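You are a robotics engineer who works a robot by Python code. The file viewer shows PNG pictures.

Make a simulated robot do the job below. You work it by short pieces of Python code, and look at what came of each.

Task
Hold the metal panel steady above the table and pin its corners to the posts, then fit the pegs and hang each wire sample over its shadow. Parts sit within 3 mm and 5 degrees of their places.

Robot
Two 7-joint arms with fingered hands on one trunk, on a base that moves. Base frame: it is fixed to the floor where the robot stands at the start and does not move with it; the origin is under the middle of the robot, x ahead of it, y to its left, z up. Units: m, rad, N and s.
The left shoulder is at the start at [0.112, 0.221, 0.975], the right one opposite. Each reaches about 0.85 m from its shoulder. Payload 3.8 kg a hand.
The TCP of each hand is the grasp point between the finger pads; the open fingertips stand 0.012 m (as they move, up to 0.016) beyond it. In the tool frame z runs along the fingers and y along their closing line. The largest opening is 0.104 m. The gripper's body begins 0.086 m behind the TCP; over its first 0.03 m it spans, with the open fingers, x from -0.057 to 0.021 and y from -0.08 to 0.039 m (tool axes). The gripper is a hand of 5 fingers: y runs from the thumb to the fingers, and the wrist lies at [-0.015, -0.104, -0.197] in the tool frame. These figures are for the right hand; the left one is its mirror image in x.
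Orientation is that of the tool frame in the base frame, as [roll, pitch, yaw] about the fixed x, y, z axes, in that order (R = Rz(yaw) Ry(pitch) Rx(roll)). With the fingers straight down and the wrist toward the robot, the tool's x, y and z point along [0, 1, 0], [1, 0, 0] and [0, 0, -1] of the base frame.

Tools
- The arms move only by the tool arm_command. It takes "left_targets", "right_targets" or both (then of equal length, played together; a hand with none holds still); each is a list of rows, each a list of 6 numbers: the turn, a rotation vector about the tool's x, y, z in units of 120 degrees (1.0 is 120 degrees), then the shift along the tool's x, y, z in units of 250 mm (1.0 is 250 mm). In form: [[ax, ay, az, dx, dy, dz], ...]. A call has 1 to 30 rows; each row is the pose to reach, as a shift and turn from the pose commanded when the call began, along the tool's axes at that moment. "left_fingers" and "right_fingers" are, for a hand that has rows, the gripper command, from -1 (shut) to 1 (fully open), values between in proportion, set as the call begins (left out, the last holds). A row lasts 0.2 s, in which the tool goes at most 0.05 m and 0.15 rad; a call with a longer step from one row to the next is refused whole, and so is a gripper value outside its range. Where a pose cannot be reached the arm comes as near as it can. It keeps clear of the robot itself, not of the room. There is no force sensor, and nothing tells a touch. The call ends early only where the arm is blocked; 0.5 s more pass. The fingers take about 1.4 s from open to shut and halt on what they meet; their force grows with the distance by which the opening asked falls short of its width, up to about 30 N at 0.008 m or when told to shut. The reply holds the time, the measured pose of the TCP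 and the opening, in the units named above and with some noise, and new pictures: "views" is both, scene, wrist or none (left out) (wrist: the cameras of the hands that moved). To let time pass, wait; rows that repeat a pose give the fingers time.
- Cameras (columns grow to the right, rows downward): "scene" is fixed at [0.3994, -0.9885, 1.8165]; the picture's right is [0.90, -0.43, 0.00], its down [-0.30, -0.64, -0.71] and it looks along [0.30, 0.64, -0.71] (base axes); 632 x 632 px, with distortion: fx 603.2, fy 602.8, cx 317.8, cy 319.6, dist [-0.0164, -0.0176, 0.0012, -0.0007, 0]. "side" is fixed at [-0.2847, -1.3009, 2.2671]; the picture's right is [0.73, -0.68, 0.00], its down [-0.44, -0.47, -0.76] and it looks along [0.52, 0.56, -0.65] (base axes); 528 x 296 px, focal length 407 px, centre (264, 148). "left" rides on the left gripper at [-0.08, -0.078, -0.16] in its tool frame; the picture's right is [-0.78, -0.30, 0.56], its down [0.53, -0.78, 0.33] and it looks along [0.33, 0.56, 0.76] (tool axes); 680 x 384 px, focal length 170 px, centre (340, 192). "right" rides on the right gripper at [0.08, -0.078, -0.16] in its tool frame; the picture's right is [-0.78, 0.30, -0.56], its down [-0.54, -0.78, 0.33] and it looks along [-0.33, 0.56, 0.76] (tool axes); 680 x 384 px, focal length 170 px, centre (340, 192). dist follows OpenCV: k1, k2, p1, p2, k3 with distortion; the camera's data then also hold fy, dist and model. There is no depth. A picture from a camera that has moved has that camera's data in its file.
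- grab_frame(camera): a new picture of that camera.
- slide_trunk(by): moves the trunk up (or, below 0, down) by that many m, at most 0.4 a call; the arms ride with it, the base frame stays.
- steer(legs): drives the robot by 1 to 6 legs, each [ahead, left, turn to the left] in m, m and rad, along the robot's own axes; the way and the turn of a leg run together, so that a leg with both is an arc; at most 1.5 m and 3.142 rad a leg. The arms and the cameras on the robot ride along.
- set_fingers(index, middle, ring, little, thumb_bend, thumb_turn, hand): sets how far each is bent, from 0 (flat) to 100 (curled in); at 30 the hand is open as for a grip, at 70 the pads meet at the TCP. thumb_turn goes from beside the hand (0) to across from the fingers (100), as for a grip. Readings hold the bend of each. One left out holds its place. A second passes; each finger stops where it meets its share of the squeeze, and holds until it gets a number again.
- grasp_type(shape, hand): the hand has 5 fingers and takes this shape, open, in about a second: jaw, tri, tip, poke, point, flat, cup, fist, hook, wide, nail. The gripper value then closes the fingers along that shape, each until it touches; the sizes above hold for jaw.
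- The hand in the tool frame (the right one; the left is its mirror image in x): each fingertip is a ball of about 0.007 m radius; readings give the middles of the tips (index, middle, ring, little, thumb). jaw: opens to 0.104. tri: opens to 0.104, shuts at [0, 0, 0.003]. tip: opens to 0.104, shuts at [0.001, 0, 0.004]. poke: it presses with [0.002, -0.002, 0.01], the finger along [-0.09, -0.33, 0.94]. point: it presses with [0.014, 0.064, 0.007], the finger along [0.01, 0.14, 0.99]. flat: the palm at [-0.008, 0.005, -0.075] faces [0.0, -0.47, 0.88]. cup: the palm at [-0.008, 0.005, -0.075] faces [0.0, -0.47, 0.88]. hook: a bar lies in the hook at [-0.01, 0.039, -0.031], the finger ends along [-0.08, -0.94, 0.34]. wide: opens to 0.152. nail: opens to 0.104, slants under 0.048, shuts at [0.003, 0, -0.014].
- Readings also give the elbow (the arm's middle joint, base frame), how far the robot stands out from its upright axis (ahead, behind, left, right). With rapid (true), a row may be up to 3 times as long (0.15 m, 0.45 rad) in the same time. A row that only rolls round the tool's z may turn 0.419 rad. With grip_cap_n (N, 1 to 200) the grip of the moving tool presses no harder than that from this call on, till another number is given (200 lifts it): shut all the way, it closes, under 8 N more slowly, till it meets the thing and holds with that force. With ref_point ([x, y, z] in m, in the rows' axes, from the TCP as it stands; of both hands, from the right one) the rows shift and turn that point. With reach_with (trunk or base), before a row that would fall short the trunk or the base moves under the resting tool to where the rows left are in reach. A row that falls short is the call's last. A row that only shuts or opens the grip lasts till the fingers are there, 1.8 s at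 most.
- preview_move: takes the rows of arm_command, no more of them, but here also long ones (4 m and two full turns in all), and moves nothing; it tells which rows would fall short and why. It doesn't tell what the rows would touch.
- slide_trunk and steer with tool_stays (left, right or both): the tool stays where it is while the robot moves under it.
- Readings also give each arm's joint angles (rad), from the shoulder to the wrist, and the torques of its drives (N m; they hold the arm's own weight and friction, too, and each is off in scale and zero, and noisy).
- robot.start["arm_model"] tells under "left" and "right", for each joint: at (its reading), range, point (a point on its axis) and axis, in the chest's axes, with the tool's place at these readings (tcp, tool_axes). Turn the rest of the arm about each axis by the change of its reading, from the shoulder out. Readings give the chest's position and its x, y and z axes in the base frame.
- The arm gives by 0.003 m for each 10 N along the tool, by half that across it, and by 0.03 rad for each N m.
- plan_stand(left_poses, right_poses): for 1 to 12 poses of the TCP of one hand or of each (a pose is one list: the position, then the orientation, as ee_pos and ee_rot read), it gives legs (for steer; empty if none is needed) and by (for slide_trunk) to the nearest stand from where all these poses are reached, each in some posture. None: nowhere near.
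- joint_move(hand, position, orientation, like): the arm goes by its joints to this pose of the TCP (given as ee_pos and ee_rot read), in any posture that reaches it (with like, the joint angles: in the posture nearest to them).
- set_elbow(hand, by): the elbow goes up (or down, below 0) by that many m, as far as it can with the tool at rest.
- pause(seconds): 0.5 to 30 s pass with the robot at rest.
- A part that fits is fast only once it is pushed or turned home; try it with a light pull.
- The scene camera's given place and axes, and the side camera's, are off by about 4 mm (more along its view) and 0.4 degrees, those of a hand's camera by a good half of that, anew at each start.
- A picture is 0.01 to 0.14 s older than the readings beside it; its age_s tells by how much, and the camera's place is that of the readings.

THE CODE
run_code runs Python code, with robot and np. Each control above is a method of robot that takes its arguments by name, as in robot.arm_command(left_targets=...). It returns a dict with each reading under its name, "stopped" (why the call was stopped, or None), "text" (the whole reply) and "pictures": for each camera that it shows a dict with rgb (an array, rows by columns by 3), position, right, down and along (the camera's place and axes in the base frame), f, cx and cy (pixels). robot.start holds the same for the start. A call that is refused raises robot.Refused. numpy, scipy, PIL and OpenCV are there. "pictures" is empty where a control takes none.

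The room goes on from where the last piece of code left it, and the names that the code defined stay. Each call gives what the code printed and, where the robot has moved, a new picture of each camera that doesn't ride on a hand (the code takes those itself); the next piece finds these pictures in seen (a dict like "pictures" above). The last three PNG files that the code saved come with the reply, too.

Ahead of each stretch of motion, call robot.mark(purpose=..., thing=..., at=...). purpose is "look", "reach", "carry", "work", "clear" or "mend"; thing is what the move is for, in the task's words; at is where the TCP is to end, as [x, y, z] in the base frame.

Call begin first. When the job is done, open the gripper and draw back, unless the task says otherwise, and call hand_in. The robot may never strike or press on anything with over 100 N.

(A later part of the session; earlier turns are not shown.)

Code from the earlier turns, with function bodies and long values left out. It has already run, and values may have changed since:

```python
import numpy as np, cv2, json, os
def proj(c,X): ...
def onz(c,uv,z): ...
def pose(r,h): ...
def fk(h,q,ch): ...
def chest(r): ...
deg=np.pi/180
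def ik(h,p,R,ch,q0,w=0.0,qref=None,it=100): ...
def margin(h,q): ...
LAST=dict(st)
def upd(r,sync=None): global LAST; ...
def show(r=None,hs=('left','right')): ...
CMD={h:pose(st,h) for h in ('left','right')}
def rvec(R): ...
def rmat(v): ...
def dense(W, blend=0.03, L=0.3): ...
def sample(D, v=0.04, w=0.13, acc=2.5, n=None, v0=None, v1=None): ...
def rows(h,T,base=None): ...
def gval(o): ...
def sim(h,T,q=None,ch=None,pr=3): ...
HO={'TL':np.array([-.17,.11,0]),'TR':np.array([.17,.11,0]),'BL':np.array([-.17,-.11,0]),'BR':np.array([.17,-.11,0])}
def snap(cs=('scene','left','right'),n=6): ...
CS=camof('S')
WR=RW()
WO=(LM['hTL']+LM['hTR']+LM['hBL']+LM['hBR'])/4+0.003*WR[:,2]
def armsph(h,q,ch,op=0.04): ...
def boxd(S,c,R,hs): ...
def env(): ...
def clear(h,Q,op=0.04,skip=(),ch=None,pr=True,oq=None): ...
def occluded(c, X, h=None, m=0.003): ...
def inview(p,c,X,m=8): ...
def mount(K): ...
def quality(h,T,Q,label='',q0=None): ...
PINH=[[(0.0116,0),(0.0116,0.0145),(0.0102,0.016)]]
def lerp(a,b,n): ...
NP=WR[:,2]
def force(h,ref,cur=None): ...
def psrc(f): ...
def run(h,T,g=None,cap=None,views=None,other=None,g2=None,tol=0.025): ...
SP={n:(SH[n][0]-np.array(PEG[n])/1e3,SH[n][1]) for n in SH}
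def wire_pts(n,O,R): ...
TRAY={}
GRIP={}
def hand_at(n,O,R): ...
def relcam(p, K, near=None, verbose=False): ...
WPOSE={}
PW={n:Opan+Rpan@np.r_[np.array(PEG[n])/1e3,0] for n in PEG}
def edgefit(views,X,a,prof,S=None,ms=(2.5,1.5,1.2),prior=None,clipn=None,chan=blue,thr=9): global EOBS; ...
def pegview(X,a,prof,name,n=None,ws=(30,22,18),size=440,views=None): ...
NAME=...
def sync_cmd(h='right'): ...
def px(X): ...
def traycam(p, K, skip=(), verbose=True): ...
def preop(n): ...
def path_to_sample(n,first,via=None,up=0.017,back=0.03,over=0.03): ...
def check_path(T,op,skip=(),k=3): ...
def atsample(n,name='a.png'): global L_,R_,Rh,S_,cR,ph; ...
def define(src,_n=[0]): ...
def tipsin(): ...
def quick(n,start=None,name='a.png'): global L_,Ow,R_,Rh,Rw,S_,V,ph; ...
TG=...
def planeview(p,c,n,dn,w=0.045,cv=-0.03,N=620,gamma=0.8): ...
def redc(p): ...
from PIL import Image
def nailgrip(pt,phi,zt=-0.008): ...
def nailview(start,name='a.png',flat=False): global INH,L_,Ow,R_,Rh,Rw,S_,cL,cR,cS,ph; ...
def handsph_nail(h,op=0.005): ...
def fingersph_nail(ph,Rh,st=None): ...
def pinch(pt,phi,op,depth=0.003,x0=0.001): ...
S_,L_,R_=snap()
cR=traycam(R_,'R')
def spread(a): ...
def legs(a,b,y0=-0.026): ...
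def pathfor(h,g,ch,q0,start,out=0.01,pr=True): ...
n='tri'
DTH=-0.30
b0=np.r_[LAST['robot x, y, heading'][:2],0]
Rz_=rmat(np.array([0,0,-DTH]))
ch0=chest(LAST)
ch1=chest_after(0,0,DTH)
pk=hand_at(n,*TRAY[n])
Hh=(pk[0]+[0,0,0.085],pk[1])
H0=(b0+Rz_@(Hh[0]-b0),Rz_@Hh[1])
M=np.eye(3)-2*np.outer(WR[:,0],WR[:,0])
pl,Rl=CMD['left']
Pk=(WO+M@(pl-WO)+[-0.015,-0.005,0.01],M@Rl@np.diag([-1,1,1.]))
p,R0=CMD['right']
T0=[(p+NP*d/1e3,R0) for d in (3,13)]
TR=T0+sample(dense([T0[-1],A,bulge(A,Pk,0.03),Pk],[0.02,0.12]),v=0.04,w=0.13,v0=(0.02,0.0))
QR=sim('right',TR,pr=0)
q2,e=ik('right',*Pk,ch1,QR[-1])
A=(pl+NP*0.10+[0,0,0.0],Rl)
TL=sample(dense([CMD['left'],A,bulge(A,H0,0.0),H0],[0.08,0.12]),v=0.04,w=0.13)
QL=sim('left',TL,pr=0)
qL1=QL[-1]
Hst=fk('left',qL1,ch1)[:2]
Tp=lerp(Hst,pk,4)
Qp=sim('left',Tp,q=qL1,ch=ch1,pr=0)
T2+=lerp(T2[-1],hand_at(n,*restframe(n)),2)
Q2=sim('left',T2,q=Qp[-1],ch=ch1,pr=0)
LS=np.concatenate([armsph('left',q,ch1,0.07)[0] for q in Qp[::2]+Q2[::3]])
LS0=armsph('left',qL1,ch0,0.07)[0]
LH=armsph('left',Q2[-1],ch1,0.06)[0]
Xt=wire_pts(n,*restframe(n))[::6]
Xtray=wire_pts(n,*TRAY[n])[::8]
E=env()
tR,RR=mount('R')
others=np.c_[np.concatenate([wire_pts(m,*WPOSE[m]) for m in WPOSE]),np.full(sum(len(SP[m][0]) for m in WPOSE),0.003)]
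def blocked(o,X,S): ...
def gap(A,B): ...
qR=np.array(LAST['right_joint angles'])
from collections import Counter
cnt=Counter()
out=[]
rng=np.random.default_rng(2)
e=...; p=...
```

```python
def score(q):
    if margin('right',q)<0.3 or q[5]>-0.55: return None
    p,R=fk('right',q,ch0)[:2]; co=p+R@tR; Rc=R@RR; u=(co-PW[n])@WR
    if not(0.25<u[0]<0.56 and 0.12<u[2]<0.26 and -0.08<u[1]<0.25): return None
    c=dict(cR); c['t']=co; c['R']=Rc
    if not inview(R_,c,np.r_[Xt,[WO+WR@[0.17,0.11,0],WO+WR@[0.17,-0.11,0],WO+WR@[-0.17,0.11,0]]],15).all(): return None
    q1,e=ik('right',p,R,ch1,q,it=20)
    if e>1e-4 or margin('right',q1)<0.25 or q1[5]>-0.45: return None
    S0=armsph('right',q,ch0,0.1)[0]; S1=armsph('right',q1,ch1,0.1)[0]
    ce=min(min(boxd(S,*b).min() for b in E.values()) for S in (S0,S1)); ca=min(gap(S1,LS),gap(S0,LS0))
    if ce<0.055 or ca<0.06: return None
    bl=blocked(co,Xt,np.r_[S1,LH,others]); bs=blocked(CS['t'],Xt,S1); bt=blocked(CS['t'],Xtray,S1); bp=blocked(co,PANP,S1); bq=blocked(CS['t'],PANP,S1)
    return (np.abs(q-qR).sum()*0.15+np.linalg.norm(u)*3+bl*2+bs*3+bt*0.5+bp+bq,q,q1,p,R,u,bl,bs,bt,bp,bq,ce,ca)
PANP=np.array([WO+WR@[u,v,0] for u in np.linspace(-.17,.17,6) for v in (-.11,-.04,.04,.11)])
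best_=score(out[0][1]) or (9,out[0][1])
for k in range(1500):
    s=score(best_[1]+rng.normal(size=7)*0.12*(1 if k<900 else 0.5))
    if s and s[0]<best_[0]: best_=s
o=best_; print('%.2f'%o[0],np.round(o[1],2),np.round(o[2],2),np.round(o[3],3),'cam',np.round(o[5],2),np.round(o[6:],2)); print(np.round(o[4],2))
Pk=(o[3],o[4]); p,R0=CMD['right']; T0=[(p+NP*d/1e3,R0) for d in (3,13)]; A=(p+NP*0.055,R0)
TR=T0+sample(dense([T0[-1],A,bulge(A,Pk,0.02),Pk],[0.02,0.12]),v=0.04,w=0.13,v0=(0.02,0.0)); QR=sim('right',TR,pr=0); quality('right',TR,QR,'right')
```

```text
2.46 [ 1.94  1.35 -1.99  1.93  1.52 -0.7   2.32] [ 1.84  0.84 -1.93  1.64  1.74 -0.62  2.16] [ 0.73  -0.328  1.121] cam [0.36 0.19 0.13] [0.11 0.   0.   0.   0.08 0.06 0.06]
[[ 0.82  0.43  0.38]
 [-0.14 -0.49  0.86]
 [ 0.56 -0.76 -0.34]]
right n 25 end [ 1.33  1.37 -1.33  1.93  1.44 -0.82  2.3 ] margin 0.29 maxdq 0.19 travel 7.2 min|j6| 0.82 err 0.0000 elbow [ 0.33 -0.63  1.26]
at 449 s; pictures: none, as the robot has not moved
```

```python
def score2(q):
    if margin('right',q)<0.3 or q[5]>-0.55: return None
    S0=armsph('right',q,ch0,0.1)[0]; S1=armsph('right',q,ch1,0.1)[0]; p,R=fk('right',q,ch0)[:2]
    ce=min(min(boxd(S,*b).min() for b in E.values()) for S in (S0,S1)); ca=min(gap(S1,LS),gap(S0,LS0))
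    bs=blocked(CS['t'],Xt,S1); bt=blocked(CS['t'],Xtray,S1); bq=blocked(CS['t'],PANP,S1)
    return (np.abs(q-qR).sum()+np.linalg.norm(q-qR)+60*max(0,0.075-ce)+60*max(0,0.075-ca)+bs*3+bt*1+bq*3,q,p,R,bs,bt,bq,ce,ca)
best_=score2(np.array([1.3,1.3,-1.95,1.6,-0.8,-1.3,2.0]))
for k in range(1500):
    s=score2(best_[1]+rng.normal(size=7)*0.1*(1 if k<900 else 0.4)*(rng.random(7)<0.5))
    if s and s[0]<best_[0]: best_=s
o=best_; print('%.2f'%o[0],np.round(o[1],2),np.round(qR,2),np.round(o[2],3),np.round(o[4:],2)); print(np.round(o[3],2)); print('after turn',fk('right',o[1],ch1)[0])
Pk=(o[2],o[3]); p,R0=CMD['right']; T0=[(p+NP*d/1e3,R0) for d in (3,13)]; A=(p+NP*0.055,R0)
TR=T0+sample(dense([T0[-1],A,bulge(A,Pk,-0.01),Pk],[0.02,0.12]),v=0.04,w=0.13,v0=(0.02,0.0)); QR=sim('right',TR,pr=0); quality('right',TR,QR,'right')
N=max(len(TR),len(TL)+3); TRf=TR+[TR[-1]]*(N-len(TR)); TLf=[CMD['left']]*0+sample(dense([CMD['left'],(pl+NP*0.10,Rl),bulge((pl+NP*0.10,Rl),H0,0.0),H0],[0.08,0.12]),v=0.04,w=0.13,n=N)
QRf=sim('right',TRf,pr=0); QLf=sim('left',TLf,pr=0); print(N); clear('right',QRf[4:],0.1,oq=QLf[4:]); clear('left',QLf,0.1,oq=QRf)
print(robot.preview_move(right_targets=rows('right',TRf),left_targets=rows('left',TLf))['text'][:400])
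```

```text
0.87 [ 1.22  0.91 -1.94  1.17 -1.07 -1.62  2.42] [ 1.17  0.57 -1.95  1.27 -1.08 -1.61  2.44] [ 0.831 -0.513  1.107] [0.   0.   0.   0.08 0.07]
[[ 0.39 -0.08  0.92]
 [ 0.91  0.2  -0.37]
 [-0.15  0.98  0.15]]
after turn [ 0.6941 -0.6964  1.1066]
right n 13 end [ 1.23  0.9  -1.97  1.17 -1.06 -1.63  2.43] margin 0.29 maxdq 0.08 travel 1.5 min|j6| 1.62 err 0.0000 elbow [ 0.42 -0.55  1.19]
19
clear mm: NBR 12@2, panel 21@3, Hoval 21@1, rack 24@0, postR 26@3, Pcotter 29@0
clear mm: rack 67@18, Ptri 72@9, otherarm 73@18, rack2 79@18, panel 80@1, NBL 82@7
every row is in reach
left fingertips at the last pose, as now bent (base frame): [[0.642, -0.275, 0.96], [0.643, -0.258, 0.961], [0.644, -0.242, 0.964], [0.648, -0.227, 0.976], [0.598, -0.265, 0.961]]
right fingertips at the last pose, as now bent (base frame): [[0.831, -0.495, 1.161], [0.825, -0.511, 1.164], [0.769, -0.516, 1.096], [0.759, -0.525, 1.096], [0.836, -0.525, 1.05]]
at 449 s; pictures: scene, side
```

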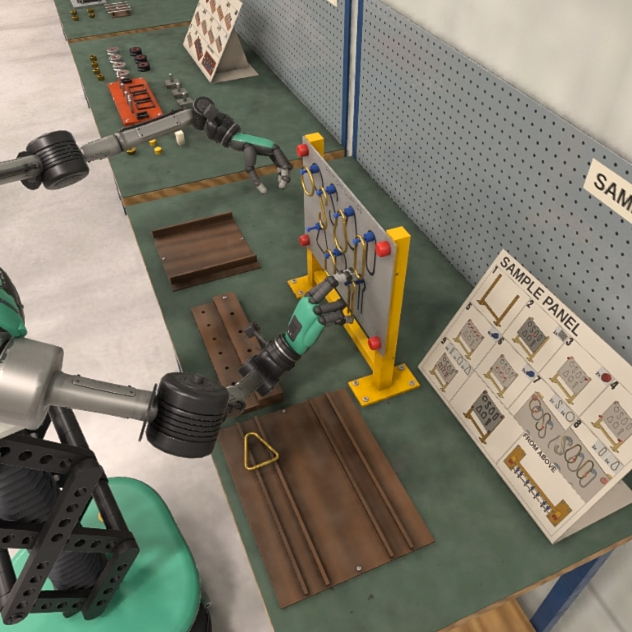

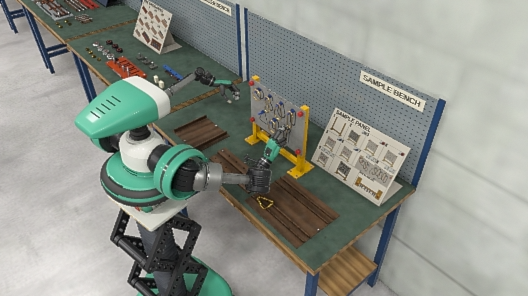

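```python
p,R0=CMD['right']
robot.mark(purpose='clear',thing='wire sample: '+NAME['cotter'],at=[float(x) for x in p+NP*0.06])
run('right',[(p+NP*d/1e3,R0) for d in (3,13,33,52,60)])
S_,L_,R_=snap()
check_hung('cotter','b.png',False); check_hung('cotter','a.png',True); check_hung('D',None,True); check_hung('oval',None,True)
```

```text
cotter n [64, 74] res 0.11 bias [-0.09  0.18] sd twist 1.3 top wire vs rest (u,v,n) [ 0.5  0.8 -0.4] turn deg [ 0.   2.  -0.7]
   vs shadow: mean [-0.   0.4 -0.4] max 0.9
cotter n [63, 74, 86] res 0.16 bias [-0.1   0.17 -0.02] sd twist 1.1 top wire vs rest (u,v,n) [-0.1  0.1 -0.3] turn deg [ 0.   1.9 -0.1]
   vs shadow: mean [-0.2 -0.3 -0.4] max 0.9
D n [94, 83, 88] res 0.17 bias [-0.1   0.18 -0.01] sd twist 0.4 top wire vs rest (u,v,n) [ 0.3 -1.8  1.6] turn deg [-0.  -2.1 -1.3]
   vs shadow: mean [ 0.1 -0.7  1.6] max 2.8
oval n [71, 103, 61] res 0.13 bias [-0.08  0.14 -0.05] sd twist 0.5 top wire vs rest (u,v,n) [-0.3 -1.1  0.8] turn deg [-0.2  1.4  0.5]
   vs shadow: mean [ 1.  -1.8  0.9] max 2.6
at 451 s; pictures: scene, side, b.png, a.png
```

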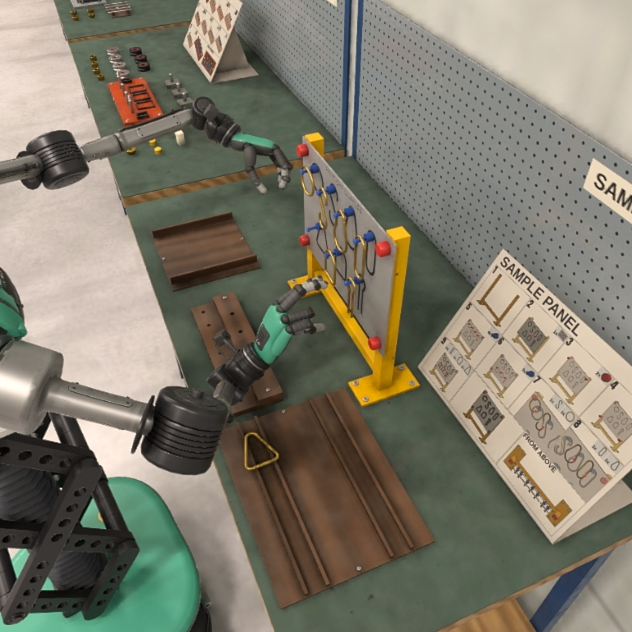

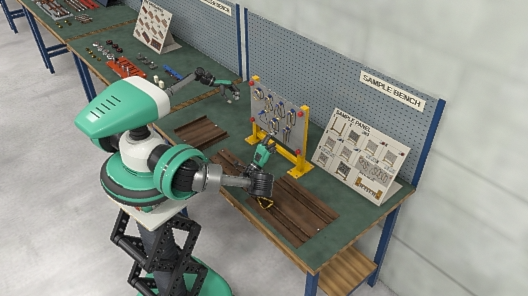

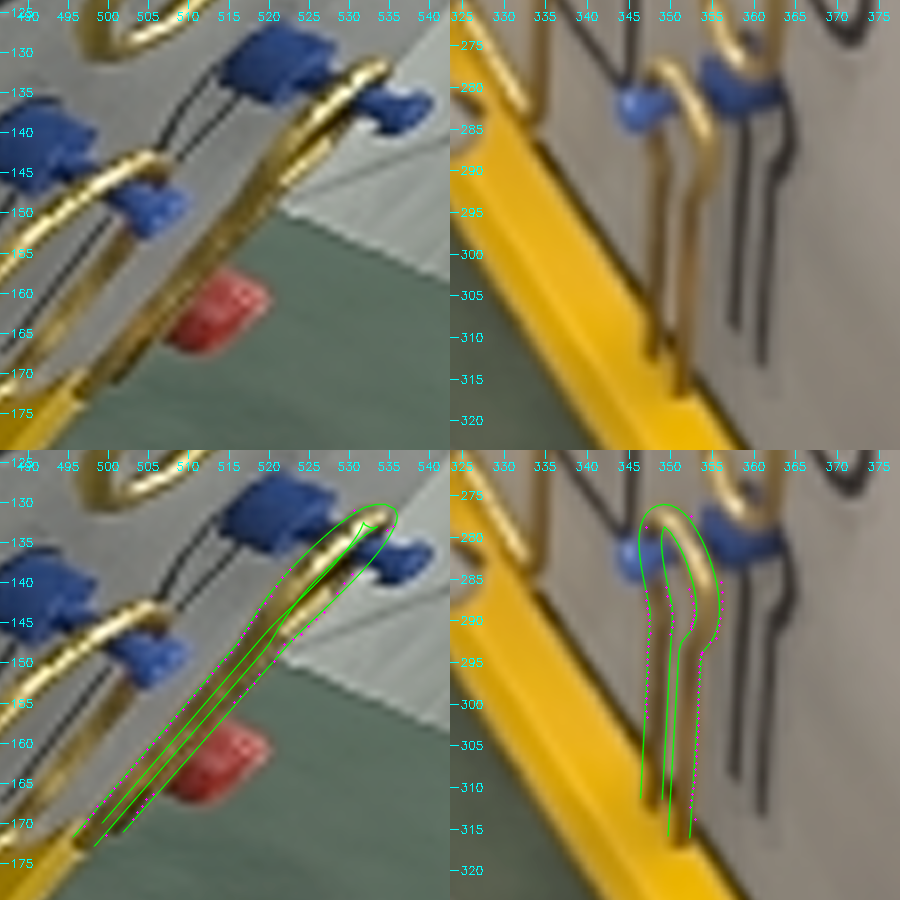

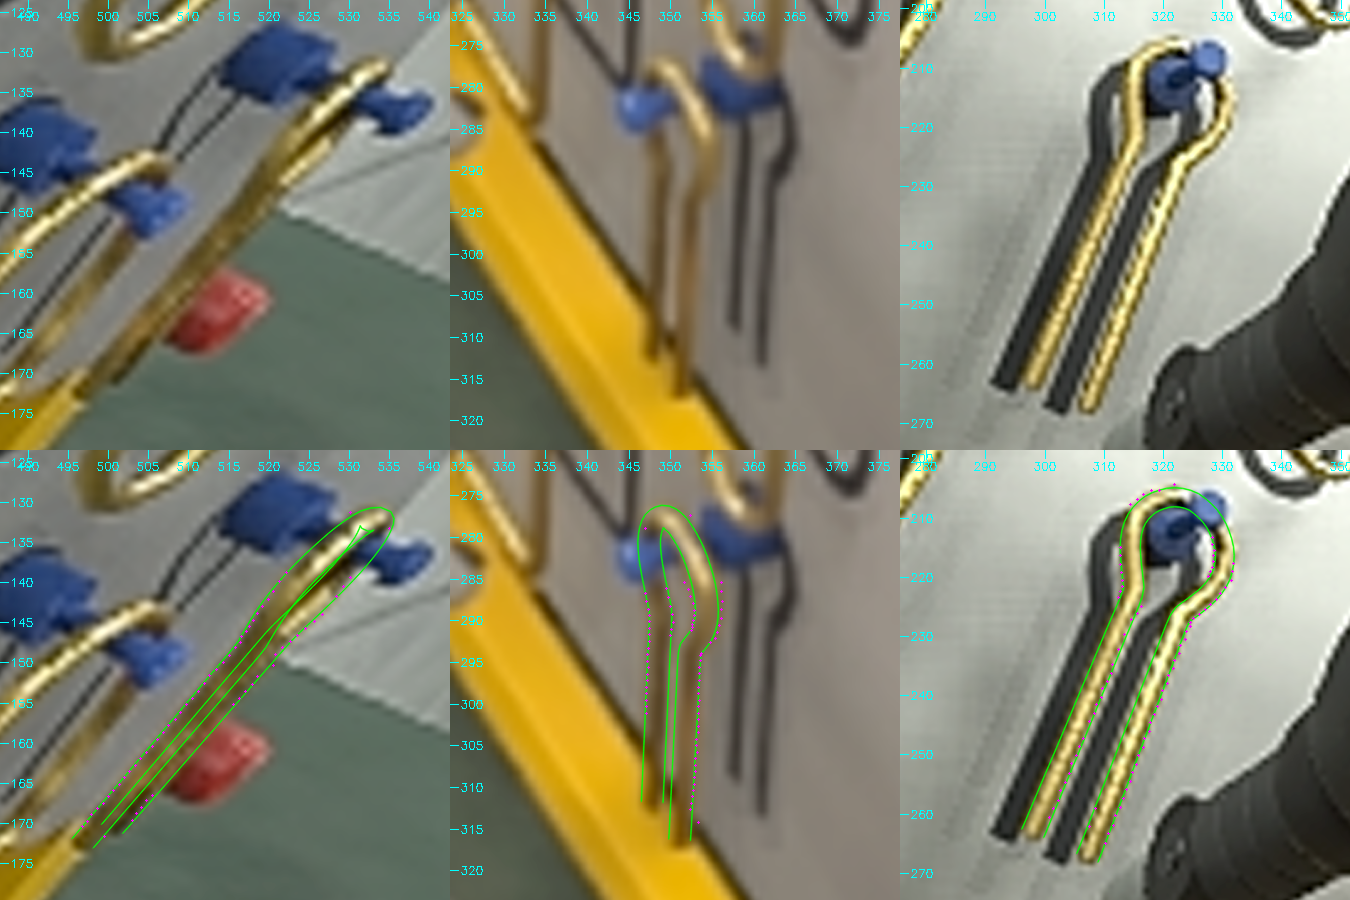

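```python
KEEP=dict(S=S_,L=L_,R=R_)
print(PINH); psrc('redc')
for k,nm in (('BL','a.png'),('TL','b.png'),('BR','c.png'),('TR',None)):
    Xh=WO+WR@HO[k]; vs=[]
    for p_,K in ((L_,'L'),(R_,'R'),(S_,'S')):
        c_=dict(relcam(p_,K,Xh,False))
        if inview(p_,c_,np.array([Xh+NP*0.008]),12).all() and not occluded(c_,Xh+NP*0.012).any(): vs.append((p_,c_,1))
    X,a,res=edgefit(vs,Xh+NP*0.0002,NP,PINH,None,ms=(2.5,1.5,1.2),chan=redc,prior=lambda X,B:np.r_[((X-Xh)@WR)[:2]/0.001,(B[:,2]@WR)[:2]/0.1])
    print(k,len(vs),'res %.2f'%res,'head base',np.round((X-Xh)@WR*1e3,1),'tilt deg',np.round((a@WR)[:2]/deg,1))
    if nm: pegview(X,a,PINH,nm,None,ws=[int(np.linalg.norm(proj(c_,np.array([Xh+[0,0,0.022]]))-proj(c_,np.array([Xh]))))+10 for _,c_,_ in vs],views=vs,size=380)
```

```text
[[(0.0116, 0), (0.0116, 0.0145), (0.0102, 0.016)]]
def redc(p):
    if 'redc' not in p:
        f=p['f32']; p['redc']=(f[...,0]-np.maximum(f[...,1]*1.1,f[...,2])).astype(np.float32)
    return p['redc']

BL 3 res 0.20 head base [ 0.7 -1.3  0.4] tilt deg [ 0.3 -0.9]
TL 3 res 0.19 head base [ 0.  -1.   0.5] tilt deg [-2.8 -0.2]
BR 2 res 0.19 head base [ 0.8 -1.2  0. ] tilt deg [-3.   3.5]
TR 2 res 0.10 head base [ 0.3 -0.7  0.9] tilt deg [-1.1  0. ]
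at 451 s; pictures: a.png, b.png, c.png
```

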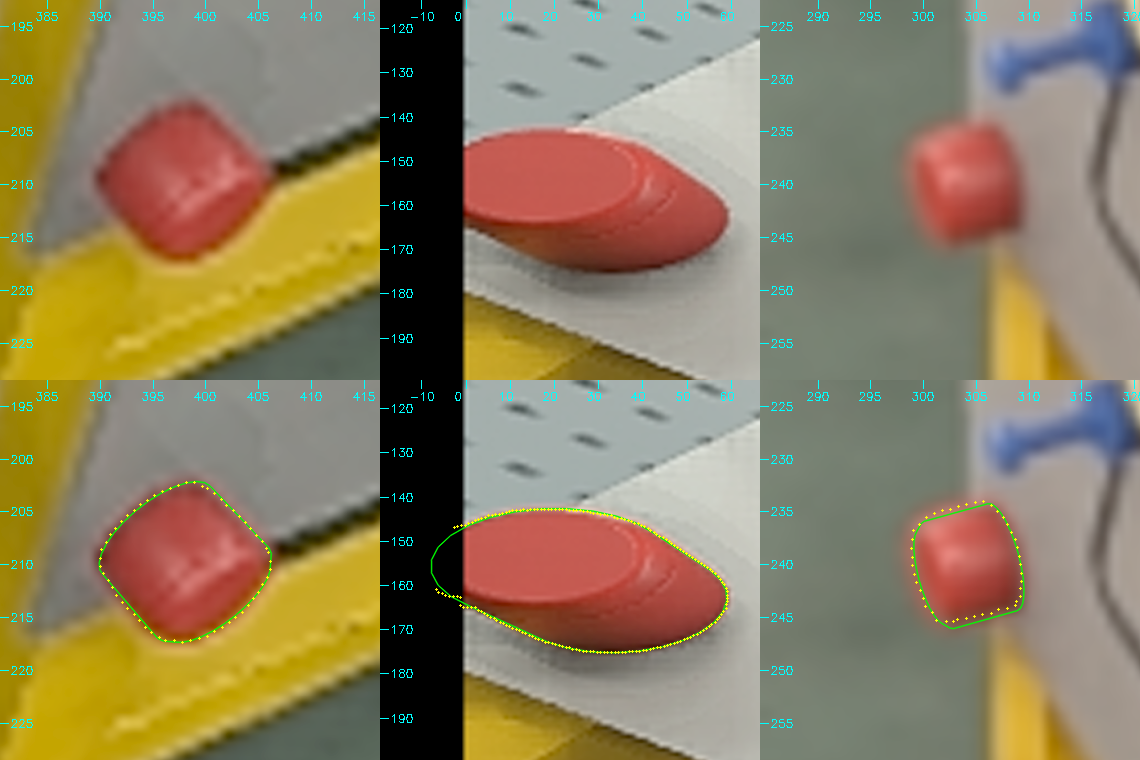

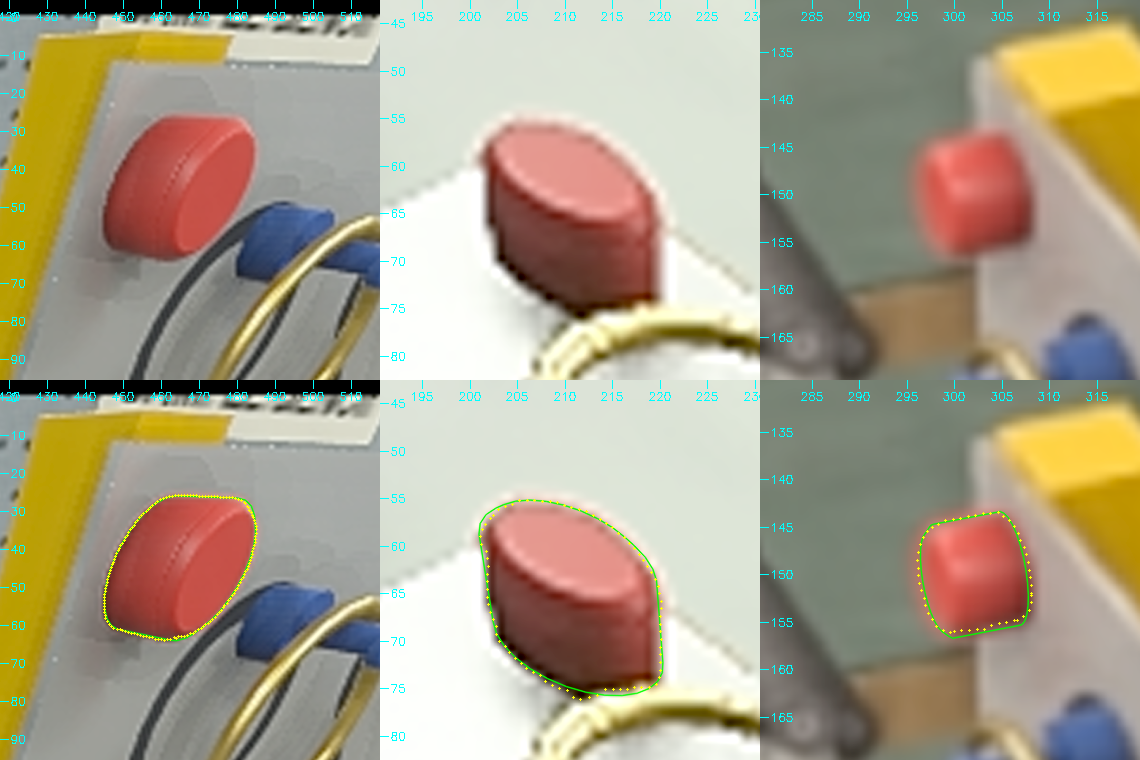

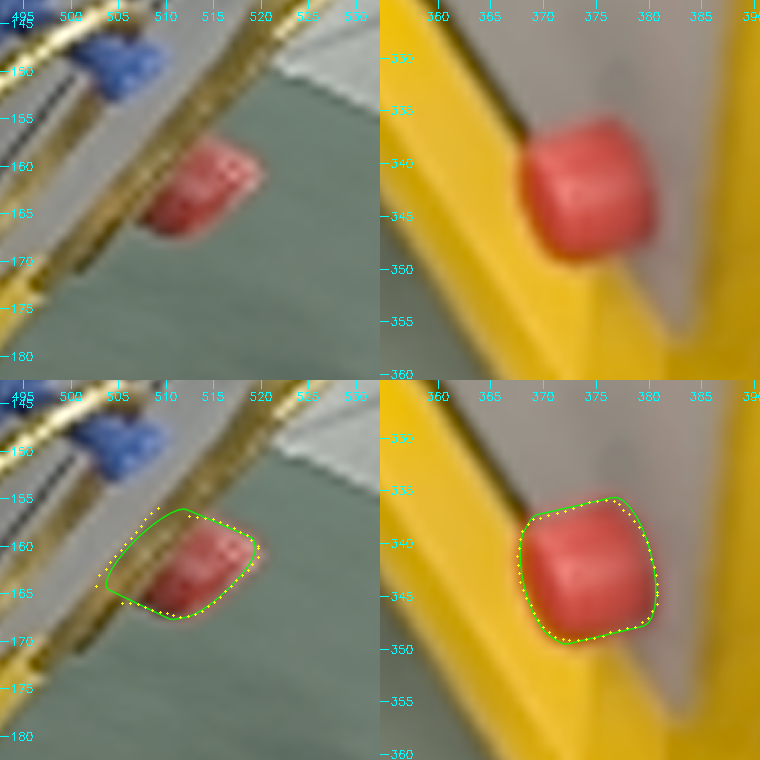

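```python
n='tri'; A=CMD['right']; N=17
TRf=sample(dense([A,bulge(A,Pk,0.03),Pk],[0.12]),v=0.04,w=0.13,n=13); TRf+=[TRf[-1]]*(N-13)
Al=(pl+NP*0.10,Rl); TLf=sample(dense([CMD['left'],Al,bulge(Al,H0,0.0),H0],[0.08,0.12]),v=0.04,w=0.13,n=N)
QRf=sim('right',TRf,pr=0); QLf=sim('left',TLf,pr=0); quality('left',TLf,QLf); c1=clear('right',QRf,0.1,oq=QLf); c2=clear('left',QLf,0.1,oq=QRf)
tx=robot.preview_move(right_targets=rows('right',TRf),left_targets=rows('left',TLf))['text']; print(tx[:60]); assert tx.startswith('every row') and min(c1,c2)>0.02
robot.mark(purpose='reach',thing='wire sample: '+NAME[n],at=[float(x) for x in pk[0]])
upd(robot.grasp_type(shape='tri',hand='left'))
run('left',TLf,g=gval(preop(n)),other=TRf); show()
```

```text
n 17 end [ 1.06 -0.05 -1.38  1.46  0.41 -1.46  1.2 ] margin 0.35 maxdq 0.24 travel 7.9 min|j6| 0.87 err 0.0000 elbow [0.4  0.06 1.13]
clear mm: rack 25@0, rack2 26@0, Pcotter 40@1, table 40@0, NBR 40@4, Hoval 42@3
clear mm: rack 67@16, Ptri 72@8, otherarm 73@16, rack2 79@16, panel 80@0, NBL 81@6
every row is in reach
left fingertips at the last pose, as n
left [ 0.6175 -0.2674  0.9639] [ 3.137 -0.001  1.483] open 0.0753  dev mm [-2.2  0.3 -0.3] mrad [ 1. -5. -7.]
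   q [1.08, -0.037, -1.401, 1.477, 0.421, -1.454, 1.216] tau [12.96, -3.85, 6.58, 4.54, -0.72, 0.38, 0.04] bend [42.0, 42.0, 95.0, 96.0, 41.0, 99.0]
right [ 0.8304 -0.5126  1.106 ] [1.422 0.153 1.16 ] open 0.0987  dev mm [-0.9  0.  -0.6] mrad [ 2.  1. -3.]
   q [1.241, 0.897, -1.983, 1.173, -1.045, -1.634, 2.424] tau [14.52, 3.03, 5.48, -1.63, -0.34, -0.7, -0.02] bend [33.0, 32.0, 95.0, 96.0, 31.0, 97.0]
t 456.6 base [0.1546, -0.1506, 0.134] chest [0.1357, -0.1519, 1.2789] [0.9907, 0.1327, -0.0317]
at 457 s; pictures: scene, side
```

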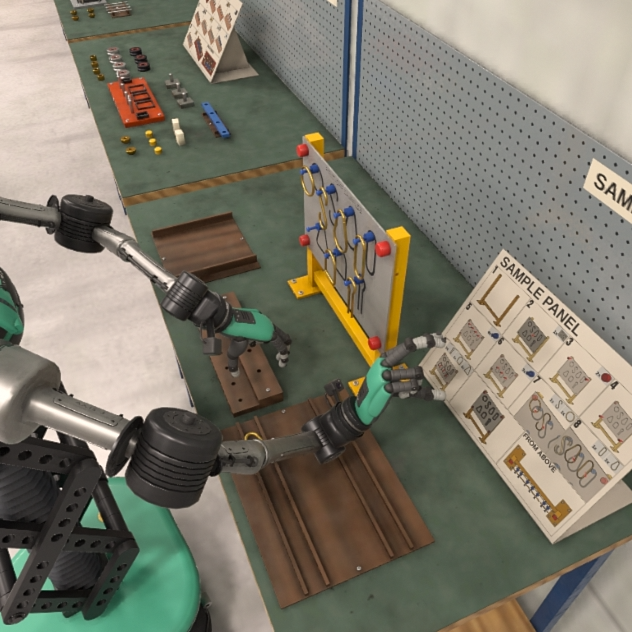

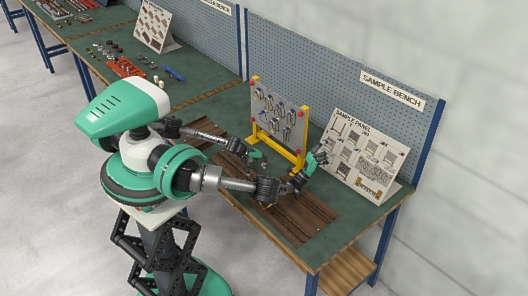

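```python
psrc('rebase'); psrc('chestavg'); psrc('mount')
print([np.round(onz(CS,np.array(u,float),0.86),3) for u in ((420,365),(555,540))])
for f in (0.33,0.66,1): 
    chf=chest_after(0,0,DTH*f); clear('right',[np.array(LAST['right_joint angles'])],0.1,ch=chf); clear('left',[np.array(LAST['left_joint angles'])],0.08,ch=chf)
before=dict(LAST); CMD0=dict(CMD)
r=upd(robot.steer(legs=[[0,0,DTH]])); print(r['text'][:200])
b_=np.array(before['robot x, y, heading']); a_=np.array(LAST['robot x, y, heading']); Rz2=rmat(np.array([0,0,a_[2]-b_[2]]))
for h in ('left','right'): CMD[h]=(np.r_[a_[:2],0]+Rz2@(CMD0[h][0]-np.r_[b_[:2],0]),Rz2@CMD0[h][1])
show(); d=sync_cmd('left')
```

```text
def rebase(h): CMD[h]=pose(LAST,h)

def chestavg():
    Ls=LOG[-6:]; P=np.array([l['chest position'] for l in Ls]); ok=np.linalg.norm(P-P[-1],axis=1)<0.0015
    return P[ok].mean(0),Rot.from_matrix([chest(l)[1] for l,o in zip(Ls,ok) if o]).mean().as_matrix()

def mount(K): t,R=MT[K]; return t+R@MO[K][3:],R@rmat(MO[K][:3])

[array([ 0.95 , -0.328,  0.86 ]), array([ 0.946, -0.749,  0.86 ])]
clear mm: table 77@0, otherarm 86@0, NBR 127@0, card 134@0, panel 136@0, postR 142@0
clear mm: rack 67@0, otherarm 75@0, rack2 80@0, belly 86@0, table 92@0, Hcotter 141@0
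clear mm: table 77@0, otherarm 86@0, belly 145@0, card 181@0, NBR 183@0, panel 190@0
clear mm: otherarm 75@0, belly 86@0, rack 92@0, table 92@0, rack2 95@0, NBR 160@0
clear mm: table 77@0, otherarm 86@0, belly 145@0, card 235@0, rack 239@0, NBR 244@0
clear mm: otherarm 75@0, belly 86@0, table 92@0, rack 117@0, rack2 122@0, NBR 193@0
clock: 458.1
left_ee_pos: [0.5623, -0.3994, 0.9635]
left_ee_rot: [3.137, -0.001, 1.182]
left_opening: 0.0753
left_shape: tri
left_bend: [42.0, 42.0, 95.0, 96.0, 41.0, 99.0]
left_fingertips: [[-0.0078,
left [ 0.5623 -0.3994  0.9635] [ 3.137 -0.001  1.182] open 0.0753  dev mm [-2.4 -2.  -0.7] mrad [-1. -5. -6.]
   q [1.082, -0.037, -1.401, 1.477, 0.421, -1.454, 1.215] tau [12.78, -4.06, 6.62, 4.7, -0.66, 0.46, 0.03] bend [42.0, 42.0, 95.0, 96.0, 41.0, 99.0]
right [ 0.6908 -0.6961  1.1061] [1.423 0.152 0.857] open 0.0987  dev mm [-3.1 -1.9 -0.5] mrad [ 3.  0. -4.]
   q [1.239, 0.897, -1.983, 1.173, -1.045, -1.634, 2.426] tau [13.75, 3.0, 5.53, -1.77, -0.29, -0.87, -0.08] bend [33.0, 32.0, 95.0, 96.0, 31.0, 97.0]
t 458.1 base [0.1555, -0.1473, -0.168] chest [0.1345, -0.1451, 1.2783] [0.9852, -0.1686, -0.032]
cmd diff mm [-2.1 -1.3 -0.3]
at 458 s; pictures: scene, side
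```

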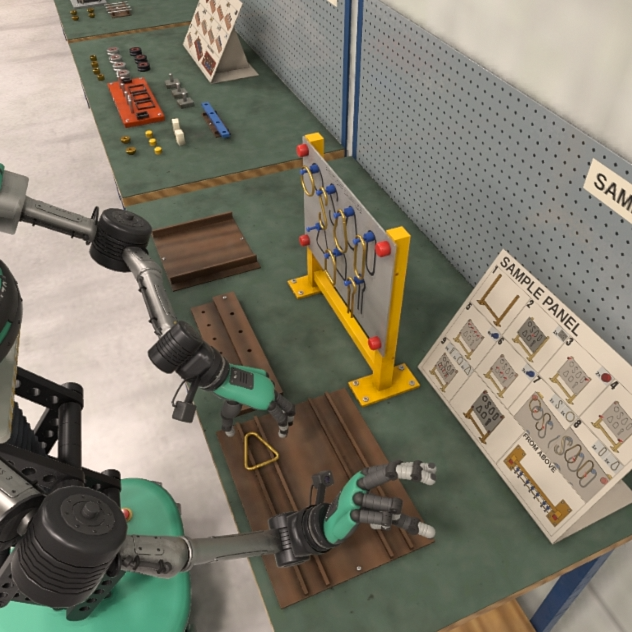

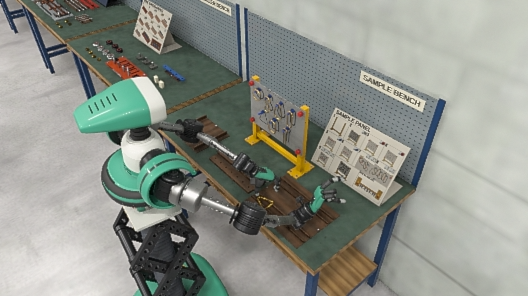

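```python
CMD['left']=(CMD['left'][0]+d,pose(LAST,'left')[1]); CMD['right']=pose(LAST,'right')
define('''
def trayL(n,name='a.png',usepanel=True):
    global S_,L_,R_,cL,ph,Rh,Ot,Rt
    S_,L_,R_=snap(); c0=cam(L_,MO['L']); L_['c']=c0; p0,R0=handpose(L_,'L')
    cL=relcam(L_,'L',None) if usepanel else c0; ph,Rh=handpose(L_,'L'); pf,Rf=fused('left',L_)
    print('hand nominal cam',np.round(p0*1e3,1),'by panel',np.round(ph*1e3,1),'fused',np.round(pf*1e3,1))
    O,R=fit_wire([(L_,cL,1)],n,*TRAY[n],flat=True,rngs=(0.006,0.003,0.002)); print('free z: vs tray',np.round((O-TRAY[n][0])*1e3,1),'yaw %.1f'%(rvec(R@TRAY[n][1].T)[2]/deg))
    O,R=fit_wire([(L_,cL,1)],n,O,R,flat=True,rngs=(0.003,0.002),prior=lambda O,R:np.array([(O[2]-0.8762)/0.0001])); print('vs tray',np.round((O-TRAY[n][0])*1e3,1),'yaw %.1f'%(rvec(R@TRAY[n][1].T)[2]/deg))
    pk,Rk=hand_at(n,O,R); print('to go (cam)',np.round((pk-ph)*1e3,1),'(fused, stored place)',np.round((hand_at(n,*TRAY[n])[0]-pf)*1e3,1),'turn',np.round(rvec(Rk@Rh.T)*1e3))
    tips=ph+np.array(LAST['left_fingertips'])[[0,1,4]]@Rh.T; print('tips in sample',np.round((tips-O)@R*1e3,1).tolist()); Ot,Rt=O,R
    wview([(L_,cL,1),(S_,CS,1)],[(n,O,R)],name,m=25,size=500,extra=tips)
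    return pk-ph,Rk@Rh.T
''')
err,dR=trayL('tri')
Image.fromarray(L_['rgb'].astype(np.uint8)).resize((1360,768),Image.BICUBIC).save('b.png')
```

```text
hand nominal cam [ 563.6 -397.7  963.3] by panel [ 562.8 -398.7  962.7] fused [ 562.2 -398.4  963.5]
tri n [89] res px 0.05 free z: vs tray [ 0.4 -0.3  0.2] yaw 0.0
tri n [89] res px 0.05 vs tray [ 0.5 -0.2 -0. ] yaw -0.0
to go (cam) [  2.   -1.4 -83.5] (fused, stored place) [  2.1  -1.4 -84.3] turn [ 2.  7. 10.]
tips in sample [[36.4, -73.1, 83.4], [42.8, -57.5, 83.0], [-42.7, -34.3, 83.3]]
at 458 s; pictures: a.png, b.png
```

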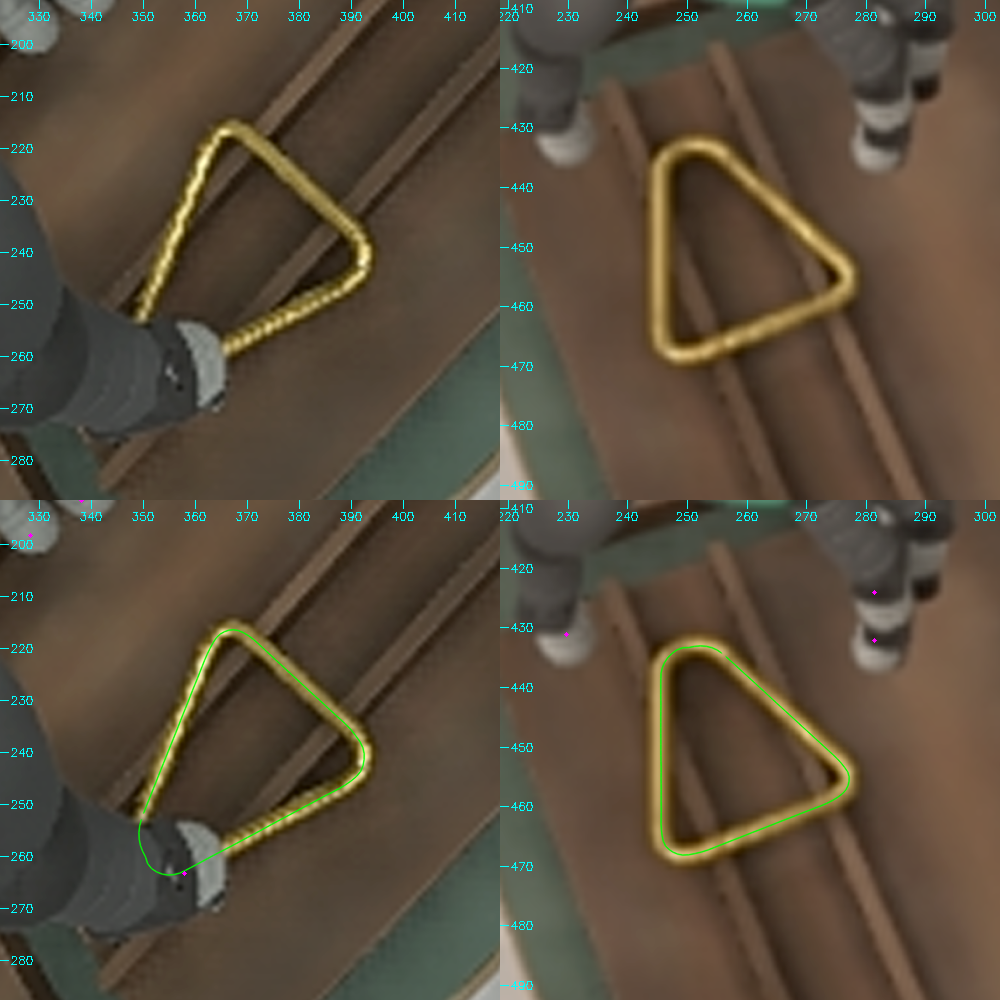

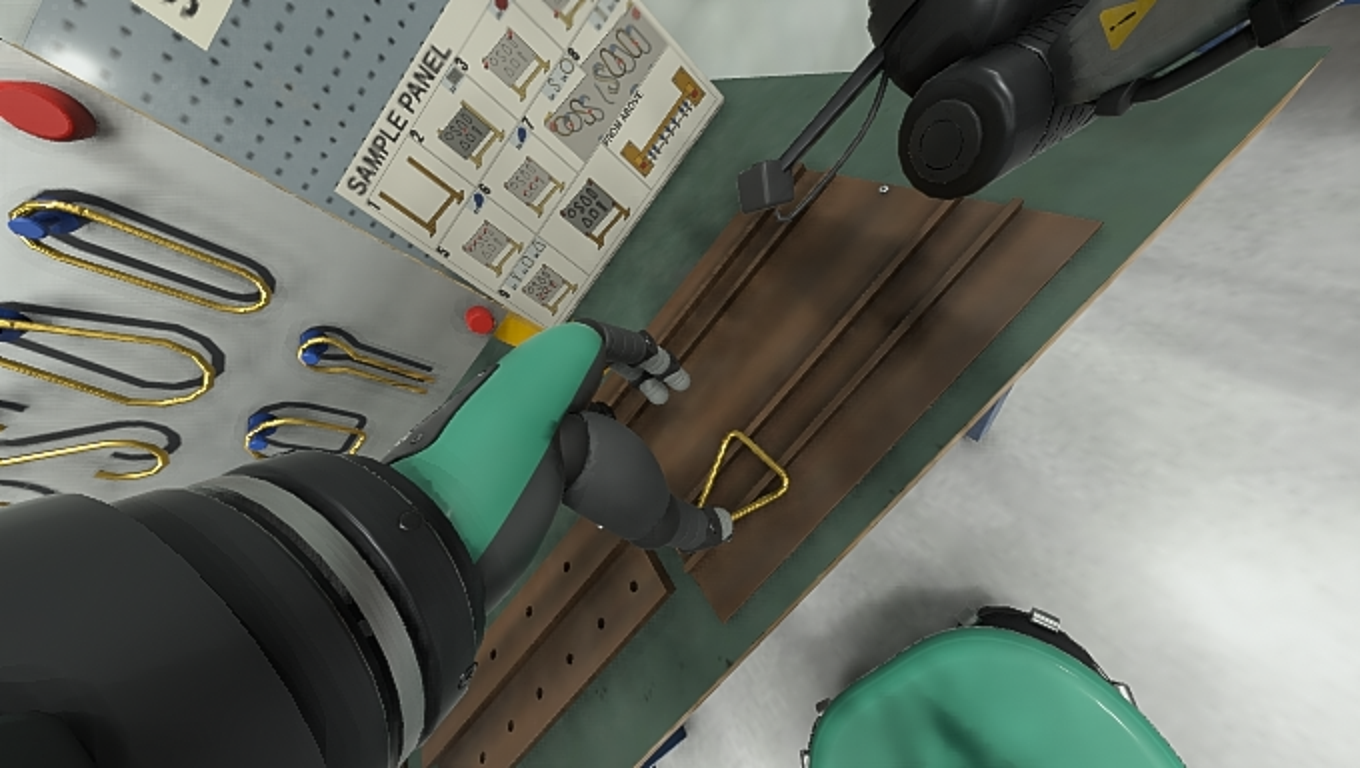

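```python
ref=dict(LAST); p,R0=CMD['left']; lat=np.array([err[0],err[1],0])+R0[:,1]*0.0008; lat[2]=0; ver=np.array([0,0,-0.0838-0.0006]); w=rvec(dR)
T=[(p+lat*s+ver*t,rmat(w*s)@R0) for s,t in ((0.2,0.1),(0.55,0.35),(0.9,0.62),(1,0.82),(1,0.94),(1,1))]
run('left',T); print('F',np.round(force('left',ref),1)); show(hs=('left',))
err,dR=trayL('tri')
```

```text
F [ 0.5 -1.4 -0.7]
left [ 0.566  -0.4013  0.8781] [3.14 0.   1.19] open 0.0753  dev mm [ 0.6 -0.9 -1.4] mrad [-2. -4. -2.]
   q [1.042, -0.07, -1.562, 1.295, 0.391, -1.257, 1.314] tau [12.61, -5.17, 6.1, 3.84, -0.77, 0.29, 0.03] bend [42.0, 42.0, 95.0, 96.0, 41.0, 99.0]
t 460.2 base [0.1555, -0.1474, -0.166] chest [0.134, -0.1455, 1.2787] [0.9854, -0.1675, -0.0315]
hand nominal cam [ 565.9 -400.8  878.7] by panel [ 565.4 -402.2  877.9] fused [ 565.3 -401.4  878.3]
tri n [61] res px 0.04 free z: vs tray [-0.8 -0.5  0.5] yaw 0.6
tri n [61] res px 0.07 vs tray [-0.5 -0.4 -0. ] yaw 0.6
to go (cam) [-1.1  1.9  1.3] (fused, stored place) [-1.   1.5  1. ] turn [-1.  2.  9.]
tips in sample [[39.6, -76.3, -1.8], [45.9, -60.8, -2.1], [-39.6, -37.6, -1.3]]
at 460 s; pictures: scene, side, a.png
```

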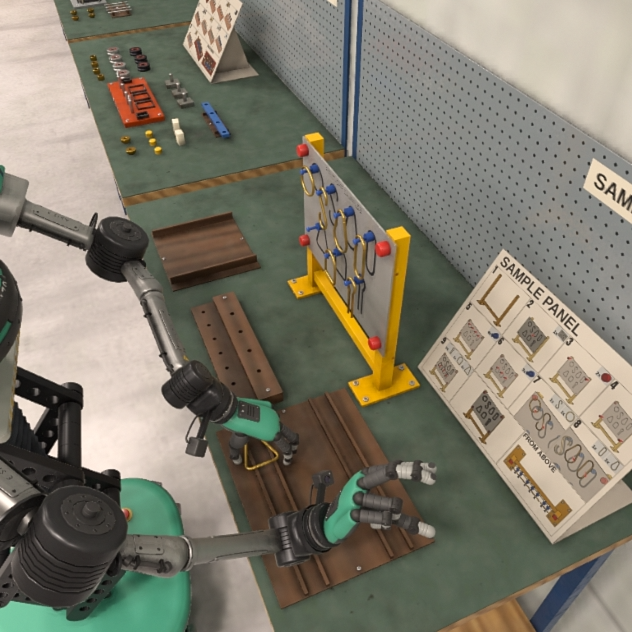

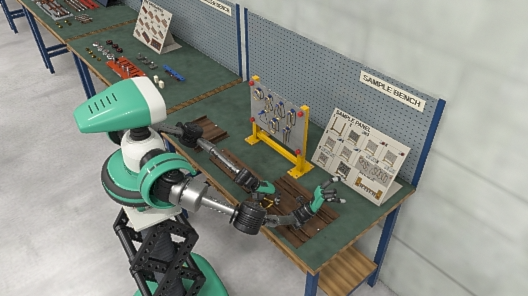

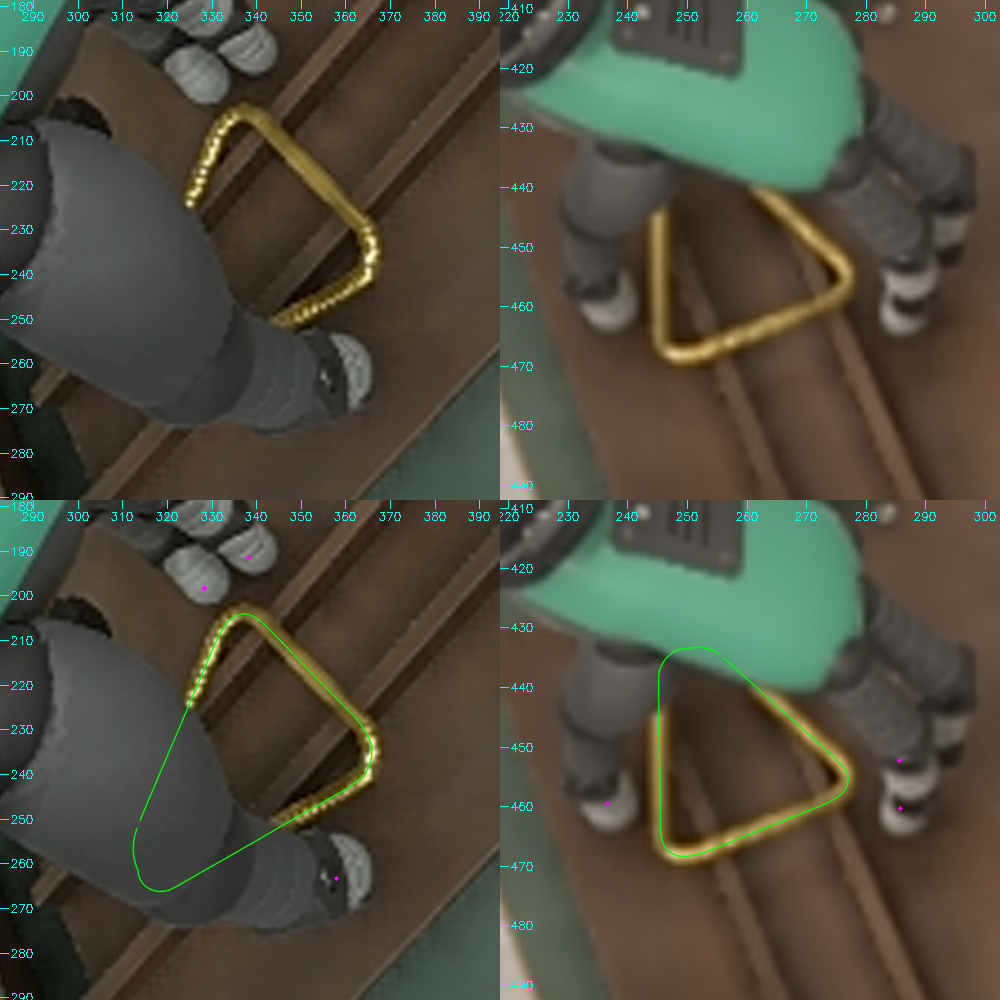

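```python
define('''
def heldL(n,start,name='a.png',usepanel=True):
    global S_,L_,R_,cL,ph,Rh,Ow,Rw,INH
    S_,L_,R_=snap(); cL=relcam(L_,'L',None,False) if usepanel else cam(L_,MO['L']); L_['c']=cL; ph,Rh=handpose(L_,'L'); st=start(ph,Rh) if callable(start) else start; old=INH
    Ow,Rw=fit_wire([(L_,cL,1),(S_,CS,0.6)],n,*st,rngs=(0.005,0.003,0.002)); INH=((Ow-ph)@Rh,Rh.T@Rw)
    print('vs tray',np.round((Ow-TRAY[n][0])*1e3,1),'turn deg',np.round(rvec(Rw@TRAY[n][1].T)/deg,1),'in hand',np.round(INH[0]*1e3,1),'vs plan',np.round(rvec(INH[1]@GRIP[n][1])/deg,1))
    tt=np.array(LAST['left_fingertips'])[[0,1,4]]; tips=ph+tt@Rh.T; t=(tips-Ow)@Rw; W=np.c_[SP[n][0],0*SP[n][0][:,0]]
    print('tips',np.round(tt*1e3,1).tolist(),'in sample',np.round(t*1e3,1).tolist(),'dist',np.round([np.linalg.norm(W-x,axis=1).min()*1e3 for x in t],1))
    wview([(L_,cL,1),(S_,CS,1)],[(n,Ow,Rw)],name,m=20,size=500,extra=tips)
''')
p,R0=CMD['left']; P1=(p+R0[:,0]*0.0009+[0,0,0.0006],R0)
run('left',[P1]*3,g=gval(GRIP[n][2]-0.012),cap=8); show(hs=('left',))
heldL(n,TRAY[n])
```

```text
left [ 0.5653 -0.4003  0.8794] [ 3.14  -0.001  1.192] open 0.0544  dev mm [-0.4 -0.8 -0.7] mrad [-1. -4. -0.]
   q [1.044, -0.065, -1.56, 1.304, 0.393, -1.262, 1.314] tau [13.11, -5.06, 6.18, 4.16, -0.7, 0.33, 0.05] bend [50.0, 49.0, 97.0, 98.0, 49.0, 100.0]
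t 461.3 base [0.1555, -0.1474, -0.166] chest [0.134, -0.1455, 1.2787] [0.9854, -0.1675, -0.0315]
tri n [61, 86] res px 0.14 vs tray [ 0.8 -1.8  0.2] turn deg [-1.1  0.5 -0.4] in hand [ 47.3 -18.3   3.4] vs plan [ 0.1 -1.2  0.4]
tips [[-8.8, 32.5, 3.9], [9.1, 34.1, 4.9], [-0.4, -35.5, 3.1]] in sample [[27.9, -70.3, -1.6], [35.7, -54.1, -2.2], [-32.8, -38.6, -0.7]] dist [6.  7.3 9.1]
at 461 s; pictures: scene, side, a.png
```

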